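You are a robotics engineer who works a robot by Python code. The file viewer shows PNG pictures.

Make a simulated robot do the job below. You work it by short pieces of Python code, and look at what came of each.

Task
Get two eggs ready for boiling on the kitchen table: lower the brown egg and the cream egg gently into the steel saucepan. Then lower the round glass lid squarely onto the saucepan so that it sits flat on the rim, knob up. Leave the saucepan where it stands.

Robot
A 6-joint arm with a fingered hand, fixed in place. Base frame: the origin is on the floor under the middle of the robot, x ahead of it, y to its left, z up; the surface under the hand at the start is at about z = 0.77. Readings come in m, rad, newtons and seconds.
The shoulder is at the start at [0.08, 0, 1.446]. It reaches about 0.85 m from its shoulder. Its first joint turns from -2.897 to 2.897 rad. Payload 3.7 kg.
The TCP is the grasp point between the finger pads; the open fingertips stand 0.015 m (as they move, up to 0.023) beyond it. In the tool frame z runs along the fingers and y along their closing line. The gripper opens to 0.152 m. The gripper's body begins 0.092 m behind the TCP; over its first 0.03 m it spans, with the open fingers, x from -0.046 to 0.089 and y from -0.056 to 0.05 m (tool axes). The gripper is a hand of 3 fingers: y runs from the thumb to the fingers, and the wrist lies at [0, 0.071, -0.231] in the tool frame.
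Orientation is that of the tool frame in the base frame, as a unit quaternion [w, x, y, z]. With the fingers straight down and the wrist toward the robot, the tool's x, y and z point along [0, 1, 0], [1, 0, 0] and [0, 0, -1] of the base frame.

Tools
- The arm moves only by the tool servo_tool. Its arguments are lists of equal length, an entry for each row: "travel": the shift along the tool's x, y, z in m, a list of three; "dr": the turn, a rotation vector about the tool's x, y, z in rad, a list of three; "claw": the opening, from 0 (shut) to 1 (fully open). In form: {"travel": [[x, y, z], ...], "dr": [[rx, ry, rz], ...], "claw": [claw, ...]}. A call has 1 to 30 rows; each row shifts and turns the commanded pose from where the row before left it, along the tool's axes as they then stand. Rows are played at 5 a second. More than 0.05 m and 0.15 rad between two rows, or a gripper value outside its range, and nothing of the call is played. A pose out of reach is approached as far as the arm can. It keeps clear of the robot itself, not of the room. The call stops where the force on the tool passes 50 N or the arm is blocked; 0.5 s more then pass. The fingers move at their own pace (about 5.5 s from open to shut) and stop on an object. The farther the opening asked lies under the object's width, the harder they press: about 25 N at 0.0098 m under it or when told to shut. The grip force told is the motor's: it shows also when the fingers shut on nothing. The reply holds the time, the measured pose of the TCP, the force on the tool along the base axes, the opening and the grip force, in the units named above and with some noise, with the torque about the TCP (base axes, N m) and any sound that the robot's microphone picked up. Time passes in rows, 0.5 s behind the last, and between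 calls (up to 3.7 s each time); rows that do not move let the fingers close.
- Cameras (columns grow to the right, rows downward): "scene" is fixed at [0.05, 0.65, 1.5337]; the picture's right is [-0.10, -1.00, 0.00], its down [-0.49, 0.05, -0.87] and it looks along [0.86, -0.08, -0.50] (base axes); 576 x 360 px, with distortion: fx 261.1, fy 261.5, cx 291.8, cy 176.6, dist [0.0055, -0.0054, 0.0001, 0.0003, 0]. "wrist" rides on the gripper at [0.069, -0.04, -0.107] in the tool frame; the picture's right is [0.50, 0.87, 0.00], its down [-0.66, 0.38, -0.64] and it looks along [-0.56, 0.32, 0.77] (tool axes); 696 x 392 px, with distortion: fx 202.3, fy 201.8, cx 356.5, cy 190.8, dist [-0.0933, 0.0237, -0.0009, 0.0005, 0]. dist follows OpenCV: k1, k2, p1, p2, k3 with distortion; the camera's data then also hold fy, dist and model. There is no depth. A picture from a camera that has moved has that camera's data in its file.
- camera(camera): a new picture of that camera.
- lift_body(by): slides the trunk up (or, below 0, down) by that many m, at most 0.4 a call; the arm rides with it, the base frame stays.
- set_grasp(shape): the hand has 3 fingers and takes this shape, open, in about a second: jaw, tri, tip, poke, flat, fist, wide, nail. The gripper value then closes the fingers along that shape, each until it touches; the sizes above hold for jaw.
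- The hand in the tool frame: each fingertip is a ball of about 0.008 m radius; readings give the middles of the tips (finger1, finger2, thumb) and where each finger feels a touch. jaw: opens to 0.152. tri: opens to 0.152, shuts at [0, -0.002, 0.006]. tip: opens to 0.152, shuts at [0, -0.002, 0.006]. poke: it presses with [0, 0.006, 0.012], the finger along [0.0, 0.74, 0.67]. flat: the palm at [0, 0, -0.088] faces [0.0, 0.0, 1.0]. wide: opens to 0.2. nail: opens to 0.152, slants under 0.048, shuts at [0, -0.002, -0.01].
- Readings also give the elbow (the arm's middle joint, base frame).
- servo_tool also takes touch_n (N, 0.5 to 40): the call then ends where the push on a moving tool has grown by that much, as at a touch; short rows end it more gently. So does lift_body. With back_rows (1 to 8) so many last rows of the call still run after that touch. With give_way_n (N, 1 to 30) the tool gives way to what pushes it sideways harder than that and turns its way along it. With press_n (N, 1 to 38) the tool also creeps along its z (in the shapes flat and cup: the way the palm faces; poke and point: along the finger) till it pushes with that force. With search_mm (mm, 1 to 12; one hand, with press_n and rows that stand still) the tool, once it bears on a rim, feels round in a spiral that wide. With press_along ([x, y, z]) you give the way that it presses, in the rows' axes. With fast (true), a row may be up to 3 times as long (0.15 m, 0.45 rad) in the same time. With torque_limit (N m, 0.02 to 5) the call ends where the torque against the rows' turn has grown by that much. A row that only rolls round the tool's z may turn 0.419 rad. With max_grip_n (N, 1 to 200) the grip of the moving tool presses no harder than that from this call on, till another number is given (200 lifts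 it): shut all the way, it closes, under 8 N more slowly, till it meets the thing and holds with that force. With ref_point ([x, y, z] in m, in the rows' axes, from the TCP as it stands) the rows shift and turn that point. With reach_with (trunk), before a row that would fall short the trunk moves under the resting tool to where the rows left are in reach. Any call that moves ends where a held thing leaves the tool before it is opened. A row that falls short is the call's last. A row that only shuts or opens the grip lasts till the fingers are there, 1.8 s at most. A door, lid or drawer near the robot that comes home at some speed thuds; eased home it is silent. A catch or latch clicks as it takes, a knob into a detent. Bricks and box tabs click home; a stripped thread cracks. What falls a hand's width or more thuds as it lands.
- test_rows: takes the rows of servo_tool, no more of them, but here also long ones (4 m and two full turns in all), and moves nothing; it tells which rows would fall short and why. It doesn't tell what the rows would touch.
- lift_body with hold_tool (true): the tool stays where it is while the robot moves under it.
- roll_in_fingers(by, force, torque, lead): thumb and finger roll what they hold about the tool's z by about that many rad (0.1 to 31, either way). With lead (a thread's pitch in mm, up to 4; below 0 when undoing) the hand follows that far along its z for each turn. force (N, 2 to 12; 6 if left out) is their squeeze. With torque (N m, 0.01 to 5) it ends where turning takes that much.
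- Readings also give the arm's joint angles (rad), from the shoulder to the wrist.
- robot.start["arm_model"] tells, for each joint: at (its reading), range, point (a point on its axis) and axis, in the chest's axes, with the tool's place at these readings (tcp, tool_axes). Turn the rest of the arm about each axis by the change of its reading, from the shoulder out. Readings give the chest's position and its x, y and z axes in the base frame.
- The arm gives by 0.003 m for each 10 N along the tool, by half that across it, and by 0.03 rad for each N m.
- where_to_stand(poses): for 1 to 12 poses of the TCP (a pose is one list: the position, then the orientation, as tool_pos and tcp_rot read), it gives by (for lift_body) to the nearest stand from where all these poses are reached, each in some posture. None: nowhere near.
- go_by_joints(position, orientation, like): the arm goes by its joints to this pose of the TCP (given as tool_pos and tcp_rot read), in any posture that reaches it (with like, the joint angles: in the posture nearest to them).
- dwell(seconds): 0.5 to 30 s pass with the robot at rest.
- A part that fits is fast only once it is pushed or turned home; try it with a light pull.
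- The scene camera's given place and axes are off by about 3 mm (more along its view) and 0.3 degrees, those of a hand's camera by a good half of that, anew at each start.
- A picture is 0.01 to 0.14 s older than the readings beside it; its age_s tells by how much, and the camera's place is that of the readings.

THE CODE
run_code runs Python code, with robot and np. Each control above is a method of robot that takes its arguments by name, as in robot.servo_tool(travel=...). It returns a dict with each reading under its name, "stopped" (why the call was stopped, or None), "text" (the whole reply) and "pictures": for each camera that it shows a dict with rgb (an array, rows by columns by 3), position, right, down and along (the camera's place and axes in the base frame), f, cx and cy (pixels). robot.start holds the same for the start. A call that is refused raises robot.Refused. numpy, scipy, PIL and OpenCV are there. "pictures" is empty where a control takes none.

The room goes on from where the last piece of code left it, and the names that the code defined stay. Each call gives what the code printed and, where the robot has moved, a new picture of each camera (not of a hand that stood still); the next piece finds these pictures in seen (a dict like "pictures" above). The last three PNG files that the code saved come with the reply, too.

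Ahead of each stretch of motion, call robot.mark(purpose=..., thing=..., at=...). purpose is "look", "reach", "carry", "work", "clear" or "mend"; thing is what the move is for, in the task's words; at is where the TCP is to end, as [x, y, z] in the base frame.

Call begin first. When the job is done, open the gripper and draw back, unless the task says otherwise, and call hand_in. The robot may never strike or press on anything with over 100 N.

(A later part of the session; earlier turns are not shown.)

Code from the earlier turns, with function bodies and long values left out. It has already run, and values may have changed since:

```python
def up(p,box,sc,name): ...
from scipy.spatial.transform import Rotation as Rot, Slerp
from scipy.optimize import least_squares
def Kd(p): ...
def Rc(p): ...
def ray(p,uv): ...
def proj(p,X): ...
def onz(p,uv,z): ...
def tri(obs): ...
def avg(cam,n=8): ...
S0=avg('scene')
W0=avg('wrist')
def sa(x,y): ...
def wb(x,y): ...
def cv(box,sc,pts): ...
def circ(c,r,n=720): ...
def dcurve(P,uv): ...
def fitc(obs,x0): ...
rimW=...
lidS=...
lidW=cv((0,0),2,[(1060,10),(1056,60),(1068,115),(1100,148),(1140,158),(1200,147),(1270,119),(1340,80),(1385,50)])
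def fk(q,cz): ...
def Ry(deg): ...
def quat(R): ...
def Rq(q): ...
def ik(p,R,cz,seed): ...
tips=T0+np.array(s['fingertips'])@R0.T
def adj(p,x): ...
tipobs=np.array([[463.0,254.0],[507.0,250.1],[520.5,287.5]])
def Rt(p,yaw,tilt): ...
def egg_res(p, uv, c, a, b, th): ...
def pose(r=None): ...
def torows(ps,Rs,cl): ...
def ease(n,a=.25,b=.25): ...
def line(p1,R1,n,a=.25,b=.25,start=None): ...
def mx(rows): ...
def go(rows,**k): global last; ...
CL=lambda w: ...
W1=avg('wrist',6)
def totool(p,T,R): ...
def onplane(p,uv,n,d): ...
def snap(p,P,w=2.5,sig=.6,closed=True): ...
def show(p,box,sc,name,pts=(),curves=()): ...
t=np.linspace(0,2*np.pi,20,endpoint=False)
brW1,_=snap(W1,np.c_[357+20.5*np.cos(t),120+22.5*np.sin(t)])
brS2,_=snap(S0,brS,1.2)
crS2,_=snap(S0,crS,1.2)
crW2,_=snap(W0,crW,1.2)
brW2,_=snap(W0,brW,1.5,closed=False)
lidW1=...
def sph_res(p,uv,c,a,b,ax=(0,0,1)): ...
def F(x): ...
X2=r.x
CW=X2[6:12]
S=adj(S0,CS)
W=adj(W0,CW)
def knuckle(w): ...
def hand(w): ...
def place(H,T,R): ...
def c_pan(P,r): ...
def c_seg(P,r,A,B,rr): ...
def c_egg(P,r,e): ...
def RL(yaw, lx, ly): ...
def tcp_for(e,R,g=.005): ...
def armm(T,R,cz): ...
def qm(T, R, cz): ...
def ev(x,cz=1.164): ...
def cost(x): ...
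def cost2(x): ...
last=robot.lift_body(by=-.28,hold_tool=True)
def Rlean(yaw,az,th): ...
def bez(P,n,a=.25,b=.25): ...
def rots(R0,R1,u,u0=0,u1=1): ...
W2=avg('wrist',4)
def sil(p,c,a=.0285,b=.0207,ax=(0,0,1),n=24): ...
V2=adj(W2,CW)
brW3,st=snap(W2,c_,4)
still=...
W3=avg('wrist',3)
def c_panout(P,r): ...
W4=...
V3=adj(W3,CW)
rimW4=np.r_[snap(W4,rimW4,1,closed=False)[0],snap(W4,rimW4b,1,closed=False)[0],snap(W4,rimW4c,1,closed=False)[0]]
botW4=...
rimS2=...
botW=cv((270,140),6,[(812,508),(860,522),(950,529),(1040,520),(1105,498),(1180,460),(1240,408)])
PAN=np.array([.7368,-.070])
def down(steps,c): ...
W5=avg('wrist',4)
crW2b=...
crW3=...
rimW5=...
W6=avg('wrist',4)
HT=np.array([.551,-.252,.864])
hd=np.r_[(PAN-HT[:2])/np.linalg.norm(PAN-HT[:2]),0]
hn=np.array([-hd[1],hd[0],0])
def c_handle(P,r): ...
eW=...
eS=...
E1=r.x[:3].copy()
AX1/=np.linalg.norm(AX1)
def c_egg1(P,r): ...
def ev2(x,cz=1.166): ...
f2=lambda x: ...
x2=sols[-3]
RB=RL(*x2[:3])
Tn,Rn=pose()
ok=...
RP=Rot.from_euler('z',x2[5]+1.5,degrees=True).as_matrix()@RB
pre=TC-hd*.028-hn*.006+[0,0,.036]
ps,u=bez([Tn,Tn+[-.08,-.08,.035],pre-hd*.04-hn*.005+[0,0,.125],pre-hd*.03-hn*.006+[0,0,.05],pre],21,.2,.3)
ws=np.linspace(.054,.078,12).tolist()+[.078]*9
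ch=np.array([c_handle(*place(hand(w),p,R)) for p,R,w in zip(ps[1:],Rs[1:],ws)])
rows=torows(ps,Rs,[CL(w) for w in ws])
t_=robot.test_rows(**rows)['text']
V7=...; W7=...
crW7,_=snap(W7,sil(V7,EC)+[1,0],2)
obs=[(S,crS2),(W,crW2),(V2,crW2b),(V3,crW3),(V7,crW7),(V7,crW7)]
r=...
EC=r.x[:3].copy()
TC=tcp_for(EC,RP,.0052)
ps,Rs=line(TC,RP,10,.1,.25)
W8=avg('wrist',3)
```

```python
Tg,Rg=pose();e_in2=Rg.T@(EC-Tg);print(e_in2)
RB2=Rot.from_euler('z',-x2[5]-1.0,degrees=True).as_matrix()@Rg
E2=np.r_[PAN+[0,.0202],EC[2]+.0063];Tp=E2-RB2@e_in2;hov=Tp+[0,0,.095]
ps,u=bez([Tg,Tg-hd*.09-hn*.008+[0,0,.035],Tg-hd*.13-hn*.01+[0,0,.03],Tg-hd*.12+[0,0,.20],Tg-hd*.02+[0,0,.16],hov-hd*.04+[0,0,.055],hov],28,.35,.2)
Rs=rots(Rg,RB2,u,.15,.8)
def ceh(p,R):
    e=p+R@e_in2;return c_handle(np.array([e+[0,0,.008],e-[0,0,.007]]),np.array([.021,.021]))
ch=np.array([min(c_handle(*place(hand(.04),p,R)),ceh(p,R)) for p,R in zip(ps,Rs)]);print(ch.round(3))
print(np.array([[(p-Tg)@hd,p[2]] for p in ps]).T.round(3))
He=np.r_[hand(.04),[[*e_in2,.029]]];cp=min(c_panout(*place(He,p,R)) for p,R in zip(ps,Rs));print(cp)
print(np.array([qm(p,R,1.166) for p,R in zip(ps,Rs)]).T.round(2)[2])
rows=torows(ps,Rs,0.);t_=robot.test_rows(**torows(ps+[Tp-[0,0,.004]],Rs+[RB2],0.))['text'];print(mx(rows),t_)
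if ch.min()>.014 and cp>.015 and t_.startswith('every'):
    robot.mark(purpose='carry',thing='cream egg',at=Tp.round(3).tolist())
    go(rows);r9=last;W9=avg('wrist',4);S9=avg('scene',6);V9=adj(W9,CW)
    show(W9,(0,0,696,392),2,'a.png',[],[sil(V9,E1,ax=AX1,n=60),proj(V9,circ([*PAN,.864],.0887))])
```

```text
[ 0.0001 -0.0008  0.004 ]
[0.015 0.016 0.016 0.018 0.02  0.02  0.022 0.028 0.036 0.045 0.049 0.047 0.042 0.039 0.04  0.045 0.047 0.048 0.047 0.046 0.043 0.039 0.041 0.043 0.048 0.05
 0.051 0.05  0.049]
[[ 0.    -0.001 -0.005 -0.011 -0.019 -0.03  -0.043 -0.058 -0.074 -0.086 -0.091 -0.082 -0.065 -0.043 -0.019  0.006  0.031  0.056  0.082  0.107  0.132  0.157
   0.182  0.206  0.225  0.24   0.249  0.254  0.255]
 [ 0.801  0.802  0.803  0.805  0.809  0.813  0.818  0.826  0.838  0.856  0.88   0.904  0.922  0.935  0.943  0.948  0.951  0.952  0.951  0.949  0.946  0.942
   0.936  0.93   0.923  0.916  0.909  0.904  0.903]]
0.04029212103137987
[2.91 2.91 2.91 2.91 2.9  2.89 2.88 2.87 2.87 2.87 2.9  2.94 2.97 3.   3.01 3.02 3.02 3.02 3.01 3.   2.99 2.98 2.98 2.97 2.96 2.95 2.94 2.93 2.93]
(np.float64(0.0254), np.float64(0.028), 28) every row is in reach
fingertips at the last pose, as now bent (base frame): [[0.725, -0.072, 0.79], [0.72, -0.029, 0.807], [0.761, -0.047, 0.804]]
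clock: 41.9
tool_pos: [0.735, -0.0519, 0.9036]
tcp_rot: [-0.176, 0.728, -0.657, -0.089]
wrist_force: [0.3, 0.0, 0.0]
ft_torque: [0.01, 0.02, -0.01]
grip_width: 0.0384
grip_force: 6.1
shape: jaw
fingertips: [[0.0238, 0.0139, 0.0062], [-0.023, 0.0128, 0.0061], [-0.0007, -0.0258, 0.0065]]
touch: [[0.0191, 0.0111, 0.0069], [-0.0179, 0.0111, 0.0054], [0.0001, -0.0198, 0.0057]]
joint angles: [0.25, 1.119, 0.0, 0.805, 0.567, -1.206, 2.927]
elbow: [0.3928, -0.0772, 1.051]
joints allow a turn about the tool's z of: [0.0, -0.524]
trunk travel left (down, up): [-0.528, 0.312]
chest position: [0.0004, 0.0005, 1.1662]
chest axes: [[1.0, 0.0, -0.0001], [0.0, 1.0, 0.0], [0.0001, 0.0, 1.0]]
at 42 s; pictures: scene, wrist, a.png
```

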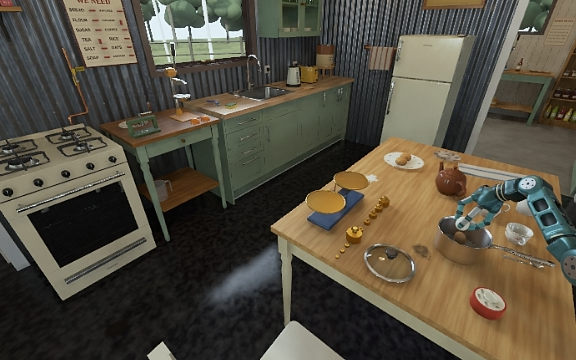

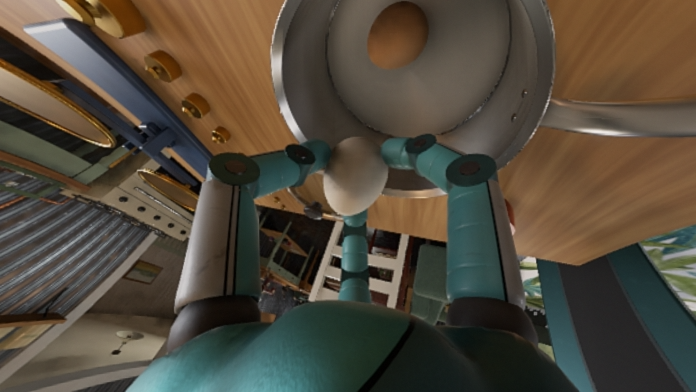

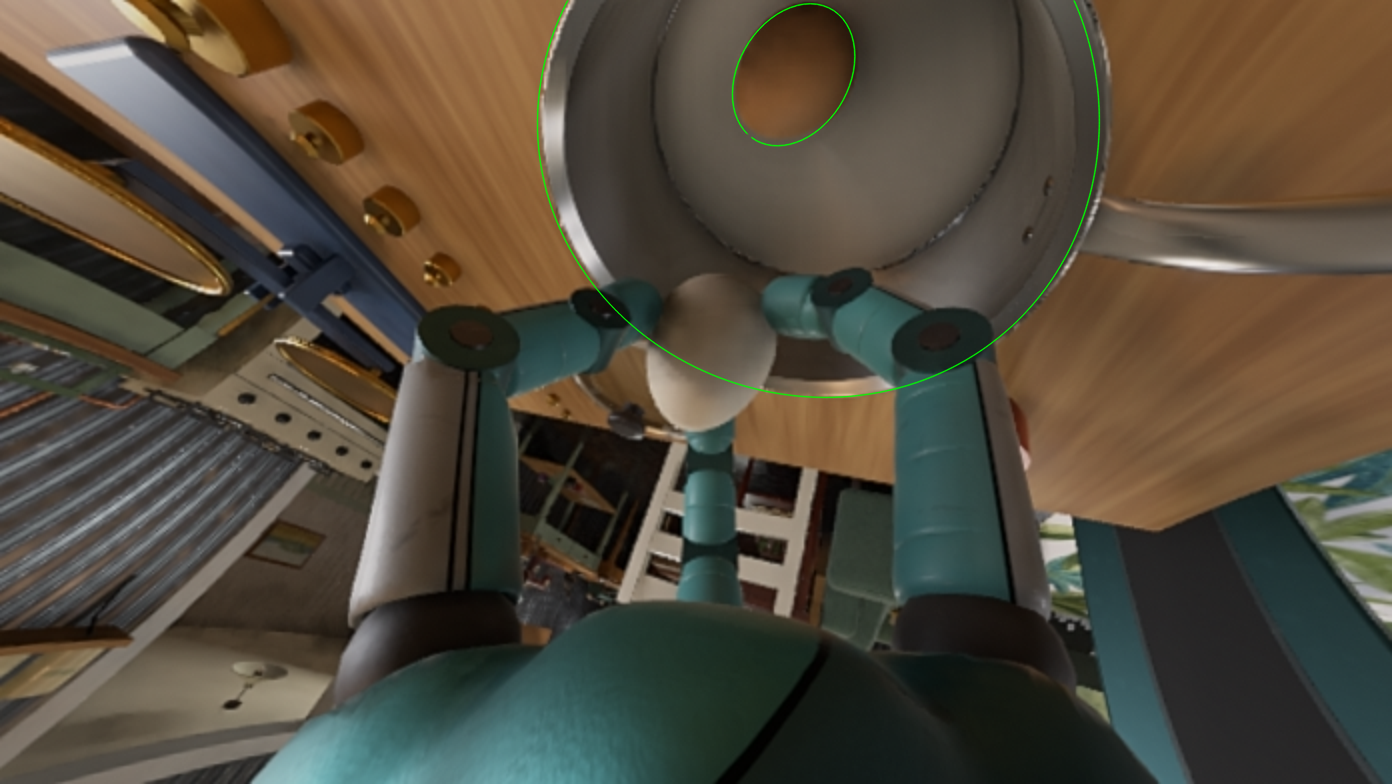

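```python
rimW9=np.r_[snap(W9,cv((0,0),2,[(567,14),(552,50),(543,95),(543,140),(552,190),(570,235),(590,270)]),1.2,closed=False)[0],snap(W9,cv((0,0),2,[(785,393),(820,396),(855,395),(880,392)]),1.2,closed=False)[0],snap(W9,cv((0,0),2,[(1012,335),(1050,292),(1078,252),(1108,165),(1111,110),(1106,55),(1094,12)]),1.2,closed=False)[0]]
botW9=cv((0,0),2,[(675,12),(660,50),(654,100),(661,150),(683,200),(715,240),(745,262),(895,260),(935,240),(965,212),(995,170),(1015,115),(1021,60),(1017,15)])
botW5=cv((0,0),2,[(360,455),(344,390),(350,315),(380,255),(430,203),(490,170),(560,156),(630,164),(690,187),(735,222),(762,262),(772,415),(750,462),(660,543),(610,564),(550,574)])
views=[W0,W1,W2,W3,W4,W5,W7,W9]
def F(x):
    S=adj(S0,x[:6]);Vs=[]
    for i,w in enumerate(views):
        v=adj(w,x[6:12]);v['position']=v['position']+x[28+3*i:31+3*i];Vs.append(v)
    W,V1,V2,V3,V4,V5,V7,V9=Vs;px,py,rz,rr,bz,br=x[12:18];e=x[18:23];g=x[23:28]
    o=[x[:3]/0.005,x[3:6]/0.003,x[6:9]/0.003,x[9:12]/0.002,x[28:]/.0005,(proj(S,tips)-tipobs).ravel()/.8]
    for p,a,sg in((S,rimS2,.6),(W,rimW,.7),(V4,rimW4,.8),(V5,rimW5,1.5),(V9,rimW9,1.)): o.append(dcurve(proj(p,circ([px,py,rz],rr,360)),a)/sg)
    for p,a,sg in((W,botW,.7),(V4,botW4,.7),(V5,botW5,.8),(V9,botW9,.8)): o.append(dcurve(proj(p,circ([px,py,bz],br,360)),a)/sg)
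    for p,uv,q,sg in((S,brS2,e,.0015),(W,brW2,e,.001),(V1,brW1,e,.001),(V2,brW3,e,.001),(S,crS2,g,.0015),(W,crW2,g,.001),(V2,crW2b,g,.0015),(V3,crW3,g,.0015),(V7,crW7,g,.001)):
        o.append(sph_res(p,uv,q[:3],*q[3:])/sg)
    return np.concatenate(o)
r=least_squares(F,np.r_[X2[:12],*PAN,.864,.0887,.776,.083,X2[26:36],np.zeros(24)],x_scale=.001);X3=r.x
print(X3[:12]);print(X3[12:18],X3[18:28]);print(X3[28:].reshape(-1,3).T);print(r.fun.std())
CS=X3[:6];CW=X3[6:12];S=adj(S0,CS);V9=adj(W9,CW);V6=adj(W6,CW);PAN=X3[12:14].copy()
eW9,_=snap(W9,sil(V9,E1,ax=AX1),3)
r=least_squares(lambda x:np.concatenate([sph_res(p,uv,x[:3],.0284,.0207,(x[3],x[4],1)) for p,uv in [(V6,eW),(S,eS),(V9,eW9)]])*1000,np.r_[E1,0.1,0.1],loss='soft_l1');print(E1,r.x,r.fun.std())
E1=r.x[:3].copy();AX1=np.r_[r.x[3:],1];AX1/=np.linalg.norm(AX1)
Tn,Rn=pose()
for dx in(-.002,0,.002,.004):
  for dy in(.016,.018,.020):
    e2=np.r_[PAN+[dx,dy],E2[2]];T_=e2-Rn@e_in2;P_=place(hand(.051),T_,Rn)
    print(dx,dy,np.round([c_pan(*P_),c_egg1(*P_),c_egg1(e2[None],np.array([.021])),qm(T_,Rn,1.166)[0]],4))
```

```text
[ 0.0029 -0.0016 -0.0017  0.0001  0.0017  0.001   0.0017  0.0001 -0.0006  0.0016  0.001   0.0018]
[ 0.7364 -0.0702  0.8634  0.0885  0.7772  0.0822] [ 0.5455  0.1158  0.7968  0.0281  0.0208  0.5587 -0.2325  0.7976  0.0284  0.021 ]
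[[ 0.0001 -0.      0.0003 -0.0003 -0.0005 -0.     -0.0002  0.0008]
 [ 0.0004 -0.0006 -0.0002  0.     -0.0002  0.0002  0.      0.0005]
 [ 0.0004 -0.     -0.0001 -0.      0.0004 -0.0005 -0.     -0.0001]]
0.6767511568227668
[ 0.7622 -0.0929  0.802 ] [ 0.7622 -0.093   0.8016  0.1896  0.4115] 0.5637824351674168
-0.002 0.016 [0.0057 0.0092 0.0051 0.0077]
-0.002 0.018 [0.0056 0.0112 0.0066 0.0082]
-0.002 0.02 [0.0042 0.0131 0.0082 0.0086]
0 0.016 [0.0057 0.0097 0.0038 0.0058]
0 0.018 [0.0057 0.0116 0.0055 0.0063]
0 0.02 [0.0055 0.0134 0.0071 0.0068]
0.002 0.016 [0.0057 0.0102 0.0027 0.0039]
0.002 0.018 [0.0057 0.011  0.0043 0.0044]
0.002 0.02 [0.0057 0.0115 0.006  0.0049]
0.004 0.016 [0.0057 0.0086 0.0016 0.0021]
0.004 0.018 [0.0057 0.0091 0.0033 0.0025]
0.004 0.02 [0.0057 0.0096 0.005  0.003 ]
at 42 s; pictures: none, as the robot has not moved
```

```python
E2=np.r_[PAN+[0,.0195],E2[2]];Tp=E2-Rn@e_in2;print(Tp)
ps,Rs=line(Tp+[0,0,.007],Rn,10,.2,.45)
go(torows(ps,Rs,0.))
if last['stopped'] is None and np.linalg.norm(last['wrist_force'])<2.5 and np.linalg.norm((pose()[0]-Tp)[:2])<.003:
    go(down([.0015]*3+[.001]*10,0.),touch_n=1.5)
r10=last;W10=avg('wrist',4);up(W10,(0,0,696,392),2,'a.png')
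```

```text
[ 0.7352 -0.0522  0.8076]
clock: 44.3
tool_pos: [0.7347, -0.0527, 0.8161]
tcp_rot: [-0.176, 0.728, -0.657, -0.089]
wrist_force: [-0.1, -0.5, -0.6]
ft_torque: [0.01, 0.03, -0.01]
grip_width: 0.0384
grip_force: 6.2
shape: jaw
fingertips: [[0.0238, 0.0139, 0.0062], [-0.023, 0.0128, 0.0061], [-0.0007, -0.0258, 0.0065]]
touch: [[0.0192, 0.012, 0.0068], [-0.0185, 0.011, 0.0045], [0.0003, -0.0205, 0.0052]]
joint angles: [0.25, 1.07, 0.0, 0.571, 0.653, -0.974, 2.744]
elbow: [0.3875, -0.081, 1.0338]
joints allow a turn about the tool's z of: [0.175, -0.175]
trunk travel left (down, up): [-0.528, 0.312]
chest position: [0.0005, 0.0004, 1.1662]
chest axes: [[1.0, 0.0, -0.0002], [0.0, 1.0, 0.0001], [0.0002, -0.0001, 1.0]]
clock: 47.1
tool_pos: [0.7349, -0.0515, 0.8063]
tcp_rot: [-0.177, 0.728, -0.657, -0.089]
wrist_force: [-0.5, -0.4, 0.3]
ft_torque: [0.0, 0.01, -0.01]
grip_width: 0.0386
grip_force: 6.2
shape: jaw
fingertips: [[0.0238, 0.0139, 0.0062], [-0.023, 0.0128, 0.0061], [-0.0007, -0.0258, 0.0065]]
touch: [[0.0185, 0.0111, 0.0068], [-0.018, 0.011, 0.0046], [-0.0004, -0.0202, 0.0044]]
joint angles: [0.25, 1.086, 0.0, 0.499, 0.677, -0.93, 2.702]
elbow: [0.3893, -0.0794, 1.0384]
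joints allow a turn about the tool's z of: [0.175, -0.175]
trunk travel left (down, up): [-0.528, 0.312]
chest position: [0.0003, 0.0005, 1.1662]
chest axes: [[1.0, 0.0, 0.0], [0.0, 1.0, 0.0], [0.0, 0.0, 1.0]]
stopped in row 11: the force on the tool changed by as much as was asked; the commanded pose now lies on the row's line, as far along as the tool got
at 47 s; pictures: scene, wrist, a.png
```

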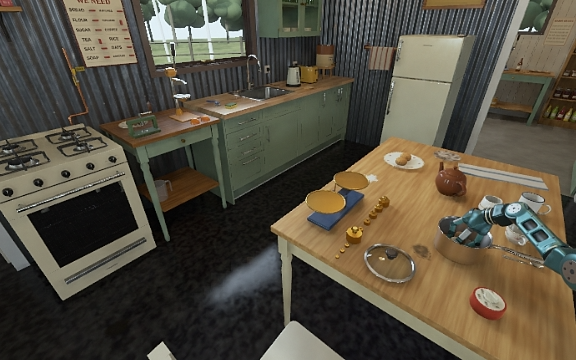

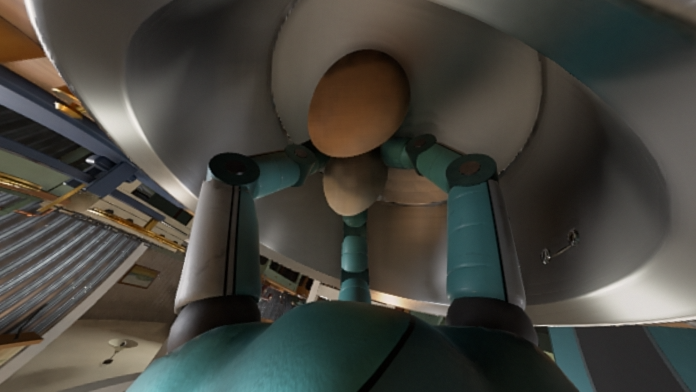

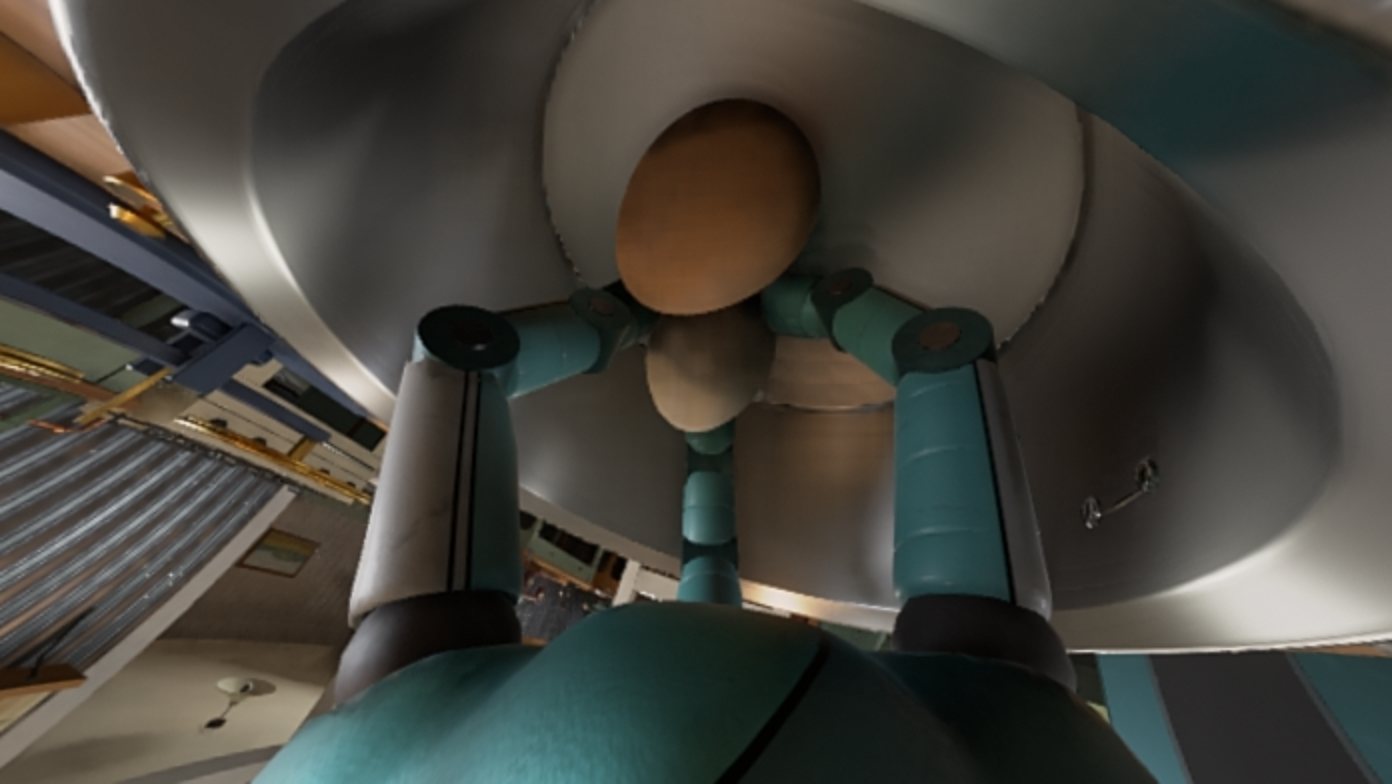

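```python
V1=adj(W1,CW);V2=adj(W2,CW);V3=adj(W3,CW);W=adj(W0,CW);V4=adj(W4,CW)
up(W9,(280,180,350,230),16,'a.png');up(W1,(60,0,200,80),9,'b.png');up(W3,(0,0,300,110),4,'c.png')
lidW3=np.array([(10,70),(50,78),(100,84),(140,85),(180,80),(215,68),(245,49),(265,25)],float)
lidW2=np.array([(10,40),(50,56),(100,70),(150,78),(190,77),(225,65),(255,46),(275,22)],float)
lidW3,_=snap(W3,lidW3,3,closed=False);lidW2,_=snap(W2,lidW2,3,closed=False)
print(fitc([(S,lidS),(W,lidW),(V1,lidW1),(V2,lidW2),(V3,lidW3)],[.69,.227,.78,.09]))
print(tri([(S,cv((350,230),11,[(460,243)])[0]),(V9,wb(623,432))]))
```

```text
(array([0.6923, 0.2261, 0.7809, 0.0902]), array([ 0.6,  0.8,  0.8,  0.7,  0.1, -0.1, -0.3, -0.4, -0.5,  0.1,  0.4,  0.7,  0.8,  0.8,  0.4, -0. , -0.4, -0.5, -0. , -0.3, -0.5, -0.9,  0.2,  0.5, -0.3,
       -0.2, -0. ,  0.3,  0.2, -0.8,  0.4,  0.9,  0.2,  0.5,  0.1, -0.1, -0.3,  1. ,  1.1, -0.1,  0.6,  0.9,  0.9,  0.8,  0.4, -1.4, -0.9, -1.4, -1.3,  0.3,
       -0.4,  0.7,  0.3]))
(array([0.692 , 0.2275, 0.8299]), [array([-0., -0.]), array([ 0.1, -0. ])])
at 47 s; pictures: a.png, b.png, c.png
```

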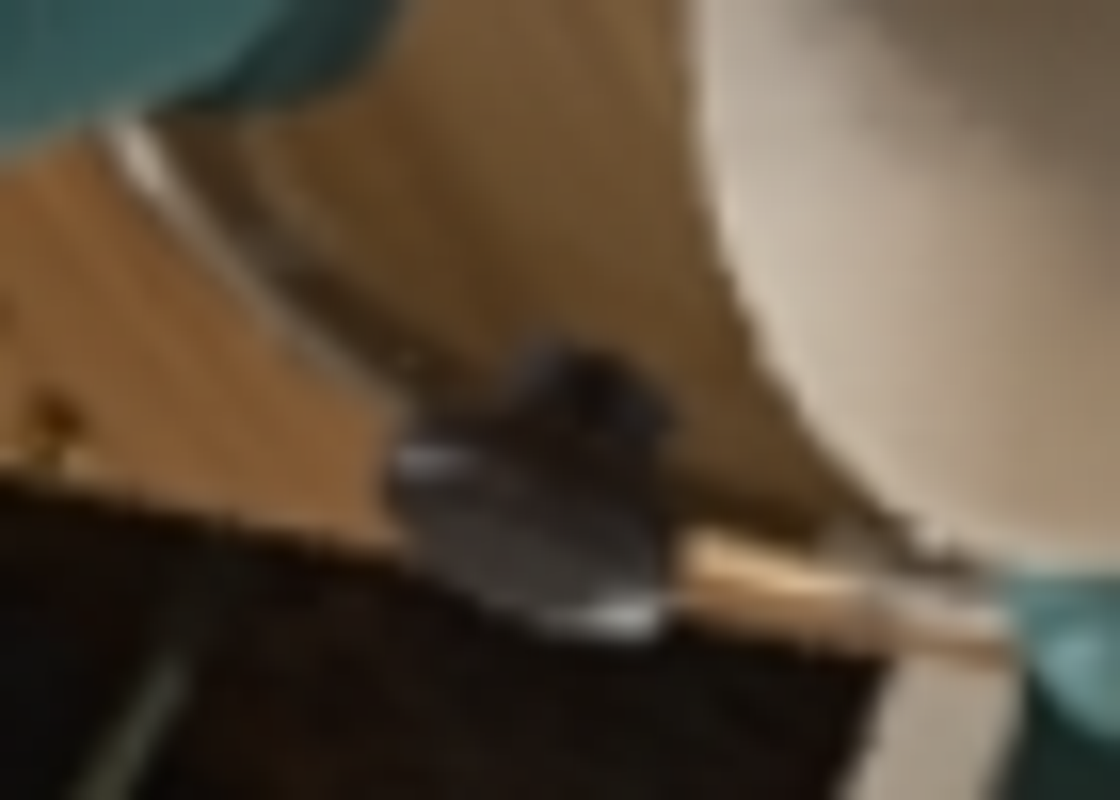

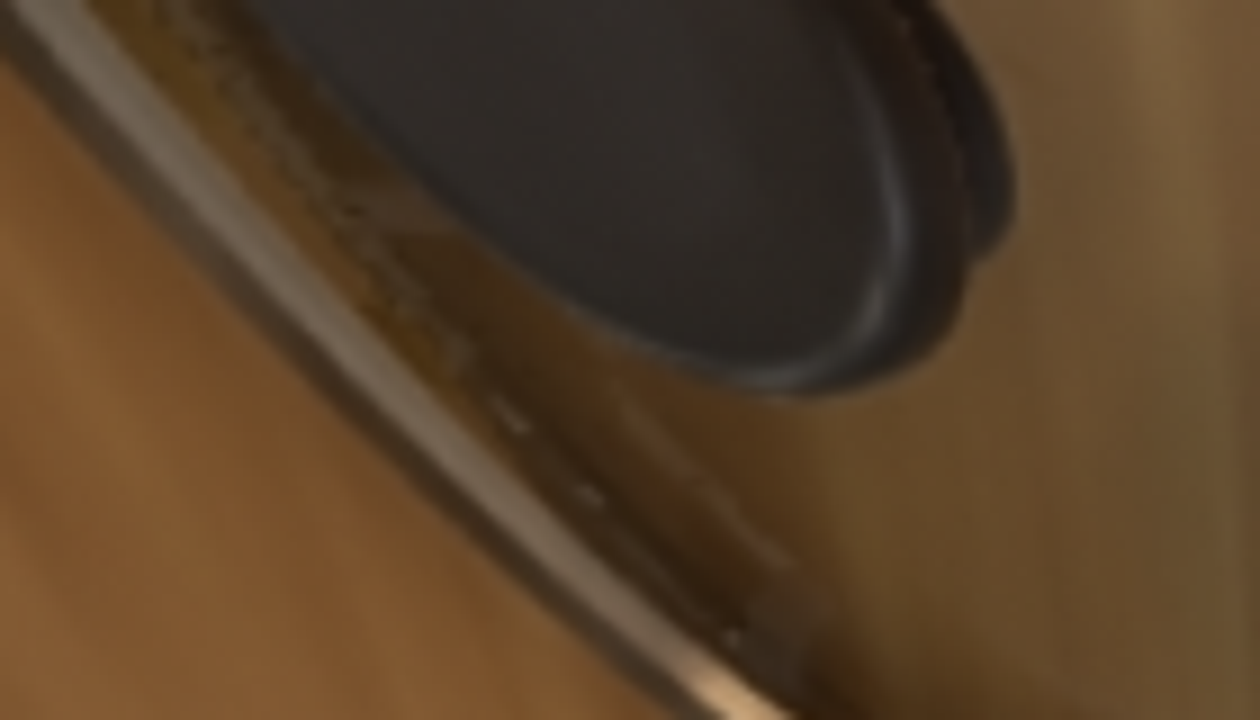

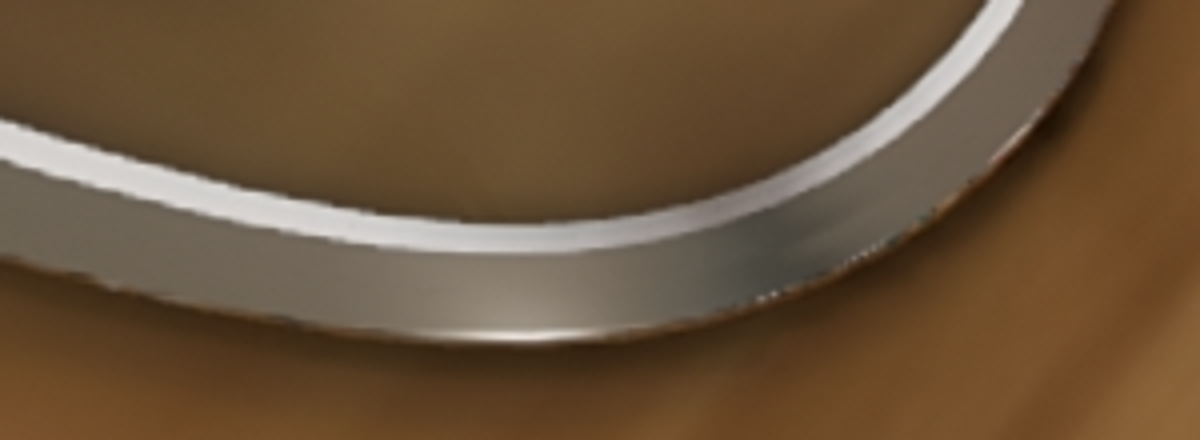

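```python
Tn,Rn=pose();E2=Tn+Rn@e_in2
back=-Rn[:,2]*[1,1,0];back/=np.linalg.norm(back)
KN=np.array([.6922,.2268]);RK=Ry(-141);hovK=np.r_[KN,.872]
top=Tn+back*.003+[0,0,.088]
ps1,u=bez([Tn,Tn+back*.004+[0,0,.03],Tn+back*.003+[0,0,.05],top],8,.55,.12)
H=hand(.052);print([(float(round(c_pan(*place(H,p,Rn)),4)),float(round(c_egg(*place(H,p,Rn),E2),4))) for p in ps1])
robot.mark(purpose='clear',thing='cream egg',at=top.round(3).tolist())
go(torows([Tn]*2+ps1,[Rn]*11,CL(.052)))
if last['stopped'] is None:
    Tn,Rn=pose()
    ps,u=bez([Tn,Tn+[0,.01,.04],hovK+[0,-.07,.075],hovK],16,.25,.3);Rs=rots(Rn,RK,u,0.02,.9)
    ws=np.linspace(.052,.072,16);cp=min(c_panout(*place(hand(w),p,R)) for p,R,w in zip(ps[1:],Rs[1:],ws))
    rows=torows(ps,Rs,[CL(.052)]*4+[CL(.072)]*12);t_=robot.test_rows(**rows)['text'];print(cp,mx(rows),t_)
    if cp>.015 and t_.startswith('every'):
        robot.mark(purpose='reach',thing='round glass lid',at=[.692,.227,.822])
        go(rows);r11=last;W11=avg('wrist',6);S11=avg('scene',6);V11=adj(W11,CW)
        up(W11,(200,20,520,260),4,'a.png');up(S11,(425,200,505,270),12,'b.png')
```

```text
[(0.0043, 0.003), (0.0052, 0.0028), (0.0073, 0.0029), (0.0089, 0.0038), (0.0082, 0.0055), (0.0094, 0.0128), (0.0196, 0.0242), (0.0329, 0.0377), (0.0386, 0.0452)]
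clock: 50.3
tool_pos: [0.7344, -0.0549, 0.8934]
tcp_rot: [-0.177, 0.727, -0.657, -0.089]
wrist_force: [-0.7, -0.8, 0.2]
ft_torque: [-0.01, 0.0, -0.01]
grip_width: 0.0514
grip_force: 0.1
shape: jaw
fingertips: [[0.0298, 0.0165, 0.0054], [-0.0288, 0.0165, 0.0062], [-0.0003, -0.0338, 0.0062]]
joint angles: [0.255, 1.105, 0.0, 0.791, 0.576, -1.185, 2.906]
elbow: [0.3899, -0.0784, 1.0441]
joints allow a turn about the tool's z of: [0.0, -0.524]
trunk travel left (down, up): [-0.528, 0.312]
chest position: [0.0003, 0.0004, 1.1662]
chest axes: [[1.0, 0.0, 0.0], [0.0, 1.0, 0.0001], [0.0, -0.0001, 1.0]]
0.03789654787679576 (np.float64(0.0265), np.float64(0.086), 16) every row is in reach
fingertips at the last pose, as now bent (base frame): [[0.697, 0.193, 0.867], [0.659, 0.238, 0.867], [0.717, 0.248, 0.867]]
clock: 53.8
tool_pos: [0.6906, 0.2268, 0.8723]
tcp_rot: [0.001, 0.904, -0.429, -0.002]
wrist_force: [0.0, -0.2, -0.4]
ft_torque: [-0.01, 0.02, -0.01]
grip_width: 0.0718
grip_force: 0.0
shape: jaw
fingertips: [[0.038, 0.0227, 0.0061], [-0.0379, 0.022, 0.0054], [-0.0002, -0.0441, 0.0062]]
joint angles: [-0.316, 1.143, 0.0, 0.731, 0.25, -1.225, 2.77]
elbow: [0.3876, 0.0991, 1.0572]
joints allow a turn about the tool's z of: [0.175, -0.349]
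trunk travel left (down, up): [-0.528, 0.312]
chest position: [0.0003, 0.0006, 1.1662]
chest axes: [[1.0, 0.0, 0.0], [0.0, 1.0, -0.0001], [0.0, 0.0001, 1.0]]
at 54 s; pictures: scene, wrist, a.png, b.png
```

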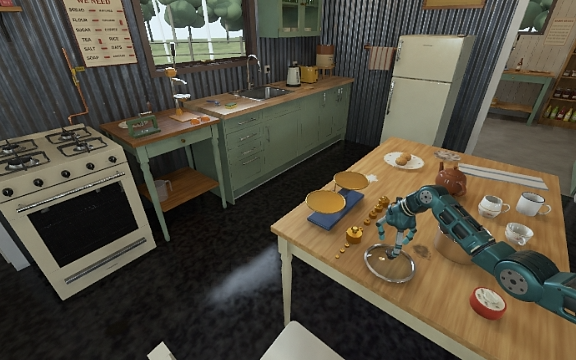

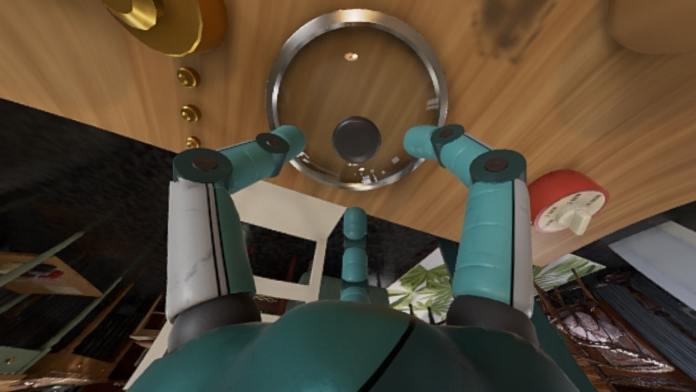

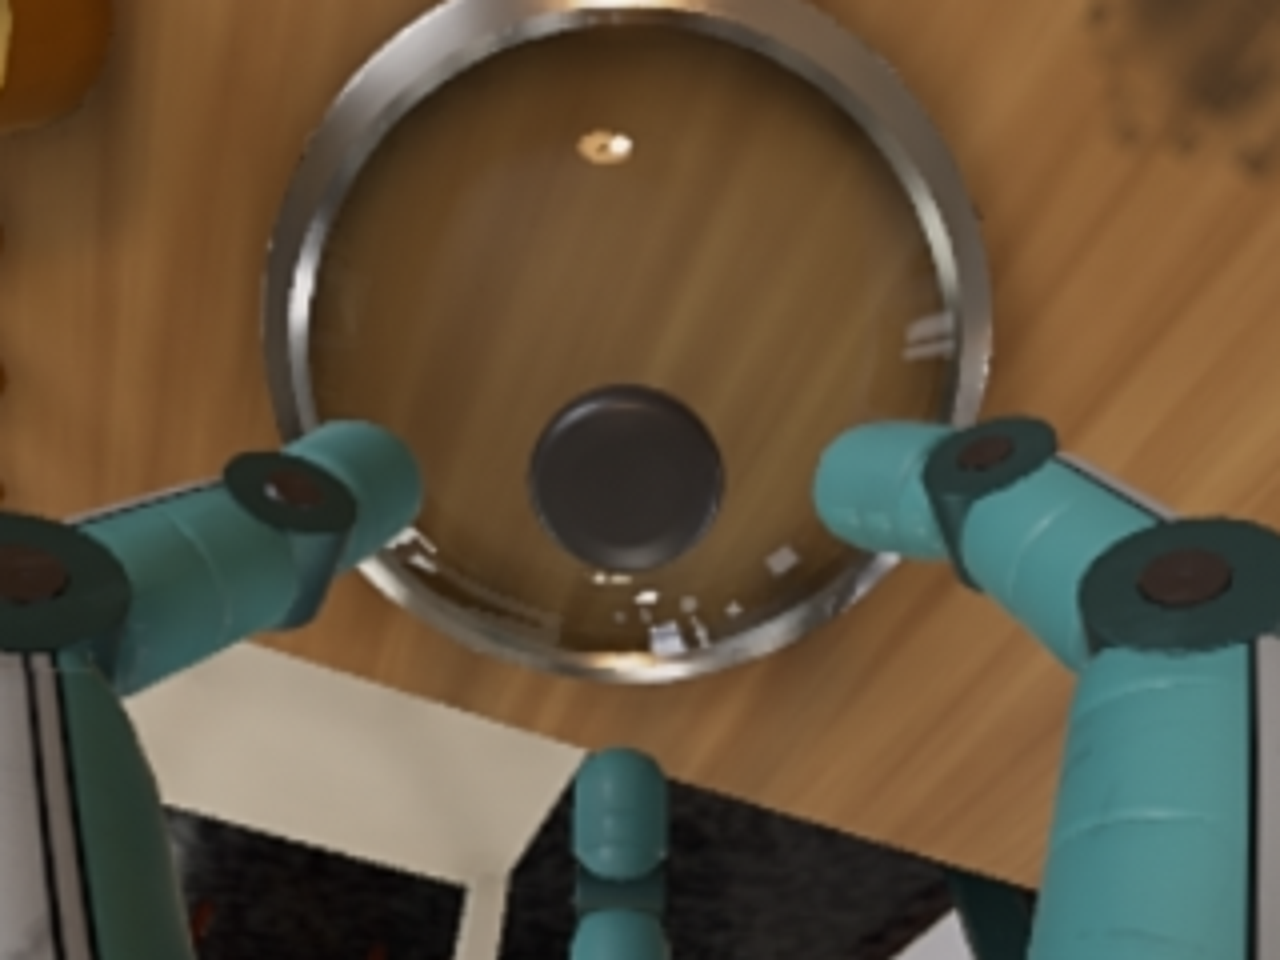

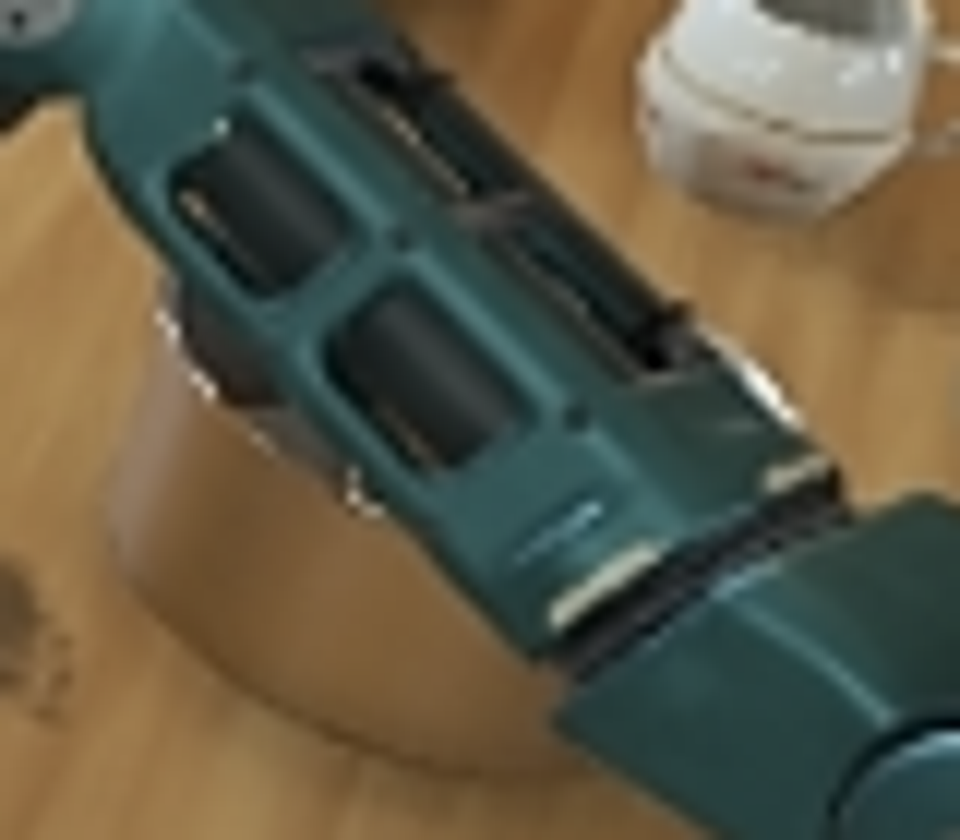

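```python
c_=proj(V11,circ([*KN,.781],.0902,49))[:-1];l11,st=snap(W11,c_,3);m=~((c_[:,1]>120)&(c_[:,1]<163))&(st>10);l11=l11[m]
print(fitc([(S,lidS),(W,lidW),(V1,lidW1),(V2,lidW2),(V3,lidW3),(V11,l11)],[.69,.227,.78,.09]))
r=least_squares(lambda x:dcurve(proj(V11,circ(x,.0902)),l11),[*KN,.781],x_scale=.001,loss='soft_l1');print(r.x,r.fun.std())
k11,_=snap(W11,np.c_[356.3+24.2*np.cos(t),139+23.3*np.sin(t)],1.5)
k1,_=snap(W1,cv((60,0),9,[(270,35),(350,115),(450,210),(560,298),(680,368),(790,398),(880,385),(940,345),(966,290)]),1,closed=False)
k9=cv((280,180),16,[(385,480),(400,425),(410,535),(560,635),(640,638),(672,590),(672,530)])
def hull(p,x):
    P=proj(p,np.r_[circ([x[0],x[1],x[2]],x[4],90),circ([x[0],x[1],x[3]],x[4],90)]);from scipy.spatial import ConvexHull
    v=ConvexHull(P).vertices;return P[np.r_[v,v[0]]]
r=least_squares(lambda x:np.concatenate([dcurve(hull(p,x),uv) for p,uv in((V11,k11),(V1,k1),(V9,k9))]),[*KN,.829,.82,.02],x_scale=.001,diff_step=1e-5);print(r.x,r.fun.round(1));KX=r.x
show(W9,(280,180,350,230),16,'a.png',[k9],[hull(V9,KX),proj(V9,circ([*KX[:2],.80],.012))]);show(W11,(240,0,480,200),5,'b.png',[l11,k11],[hull(V11,KX)])
```

```text
(array([0.6918, 0.2259, 0.781 , 0.0897]), array([ 0.8,  1.1,  1. ,  0.9,  0.3,  0. , -0.2, -0.3, -0.4,  0.1,  0.4,  0.7,  0.8,  0.9,  0.5,  0.1, -0.3, -0.3,  0.3,  0.3,  0.2, -0.3,  0.9,  1.2,  0.5,
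        0.7,  0.7,  0.8,  0.6, -0.5,  0.6,  1. ,  0.2,  0.4,  0.1, -0.1, -0.1,  1.3,  1.3,  0. ,  0.6,  0.9,  0.8,  0.8,  0.5, -1.2, -0.8, -1.4, -1.3,  0.3,
       -0.5,  0.7,  0.4,  0.1,  0.2,  0.2,  0.1,  0. , -0.3, -0.2, -1. , -0.2,  0.3,  0.2,  0. ,  0.3, -0.3, -0.1, -2.6, -2.7,  0.3, -0.1, -0.3, -0.3, -0.2,
       -2. ,  0.3,  0.3,  0.2,  0.1,  0.2, -0.9, -0.8, -0.5, -0.5, -0.5]))
[0.6913 0.2261 0.7794] 0.7719264787366282
[0.6915 0.226  0.8257 0.8194 0.0201] [-0.7 -0.2  2.   0.8  1.8 -0.4 -0.8  1.   2.1  2.1 -0.7 -0.2 -0.1  1.6 -0.3 -0.3 -0.3  0.   0.  -0.5 -0.9 -1.3 -0.3  0.2 -1.1 -1.4 -0.1 -0.3 -0.1 -0.  -0.8
  0.2 -0.7 -0.2  0.9  0.7]
at 54 s; pictures: a.png, b.png
```

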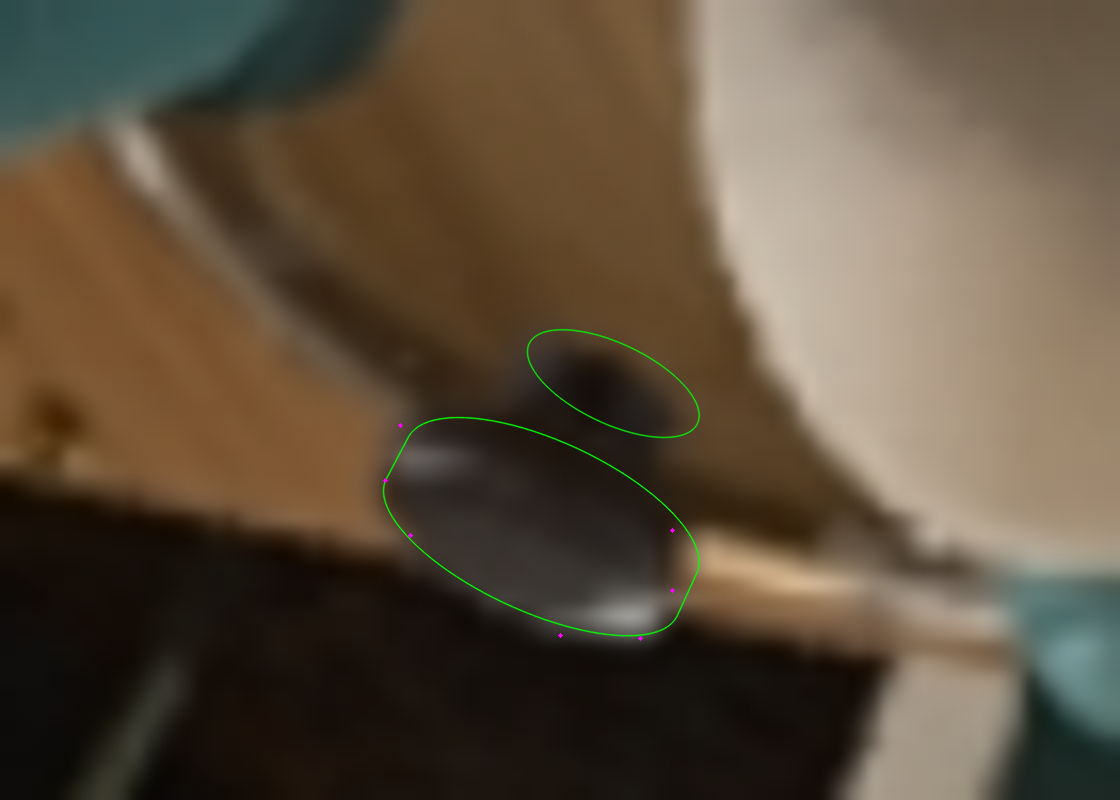

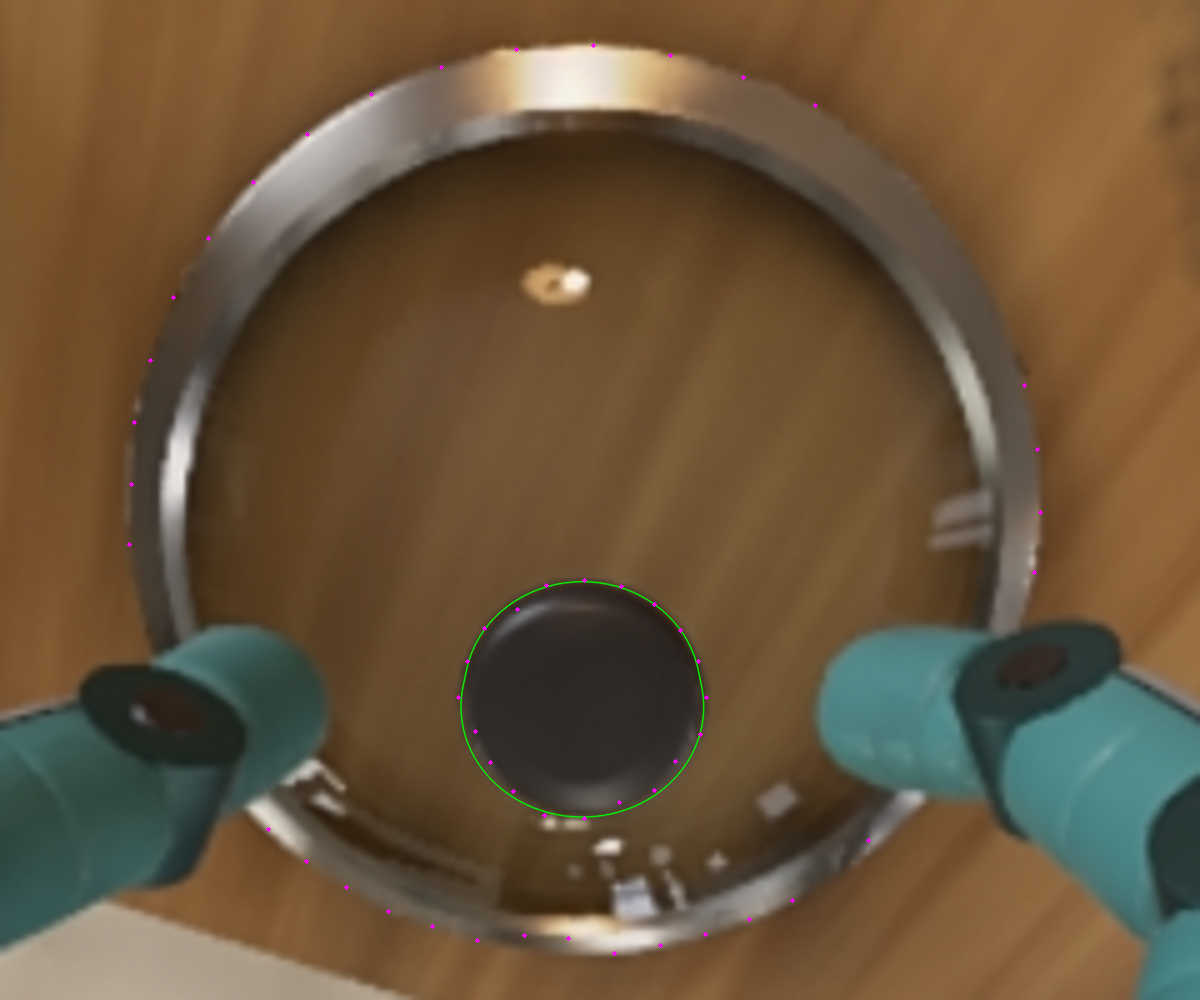

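```python
KN=np.array([.6915,.226]);TK=np.r_[KN,.8205]
ps,Rs=line(TK,RK,12,.1,.15)
go(torows(ps,Rs,[CL(.072)]*4+[CL(.058)]*8),touch_n=4)
if last['stopped'] is None and np.linalg.norm(pose()[0]-TK)<.003:
    go(still(3,0.0),max_grip_n=16)
r12=last;W12=avg('wrist',4);up(W12,(150,0,560,300),3,'a.png')
```

```text
clock: 56.5
tool_pos: [0.6906, 0.2268, 0.8215]
tcp_rot: [0.0, 0.904, -0.428, 0.002]
wrist_force: [1.0, 0.3, 0.0]
ft_torque: [0.03, 0.02, 0.03]
grip_width: 0.0562
grip_force: 0.1
shape: jaw
fingertips: [[0.0332, 0.0191, 0.0061], [-0.0319, 0.0181, 0.006], [-0.0001, -0.037, 0.0077]]
joint angles: [-0.314, 1.101, 0.0, 0.63, 0.265, -1.079, 2.724]
elbow: [0.3846, 0.0986, 1.0453]
joints allow a turn about the tool's z of: [0.175, -0.349]
trunk travel left (down, up): [-0.528, 0.312]
chest position: [0.0004, 0.0006, 1.1662]
chest axes: [[1.0, 0.0, -0.0001], [0.0, 1.0, -0.0001], [0.0001, 0.0001, 1.0]]
clock: 59.2
tool_pos: [0.6911, 0.2268, 0.821]
tcp_rot: [-0.001, 0.904, -0.428, 0.001]
wrist_force: [-0.1, -0.3, 0.2]
mean force: [0.21, 0.23, -0.08]
ft_torque: [0.01, 0.0, -0.02]
grip_width: 0.0326
grip_force: 10.9
shape: jaw
fingertips: [[0.021, 0.0118, 0.0048], [-0.0195, 0.0119, 0.0047], [0.0, -0.023, 0.0059]]
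touch: [[0.0174, 0.0095, 0.002], [-0.0173, 0.0111, 0.0044], [0.0002, -0.0186, 0.0003]]
joint angles: [-0.314, 1.103, 0.0, 0.627, 0.265, -1.077, 2.724]
elbow: [0.3846, 0.0986, 1.0453]
joints allow a turn about the tool's z of: [0.175, -0.349]
trunk travel left (down, up): [-0.528, 0.312]
chest position: [0.0009, 0.0008, 1.1662]
chest axes: [[1.0, 0.0, -0.0005], [0.0, 1.0, -0.0002], [0.0005, 0.0002, 1.0]]
at 59 s; pictures: scene, wrist, a.png
```

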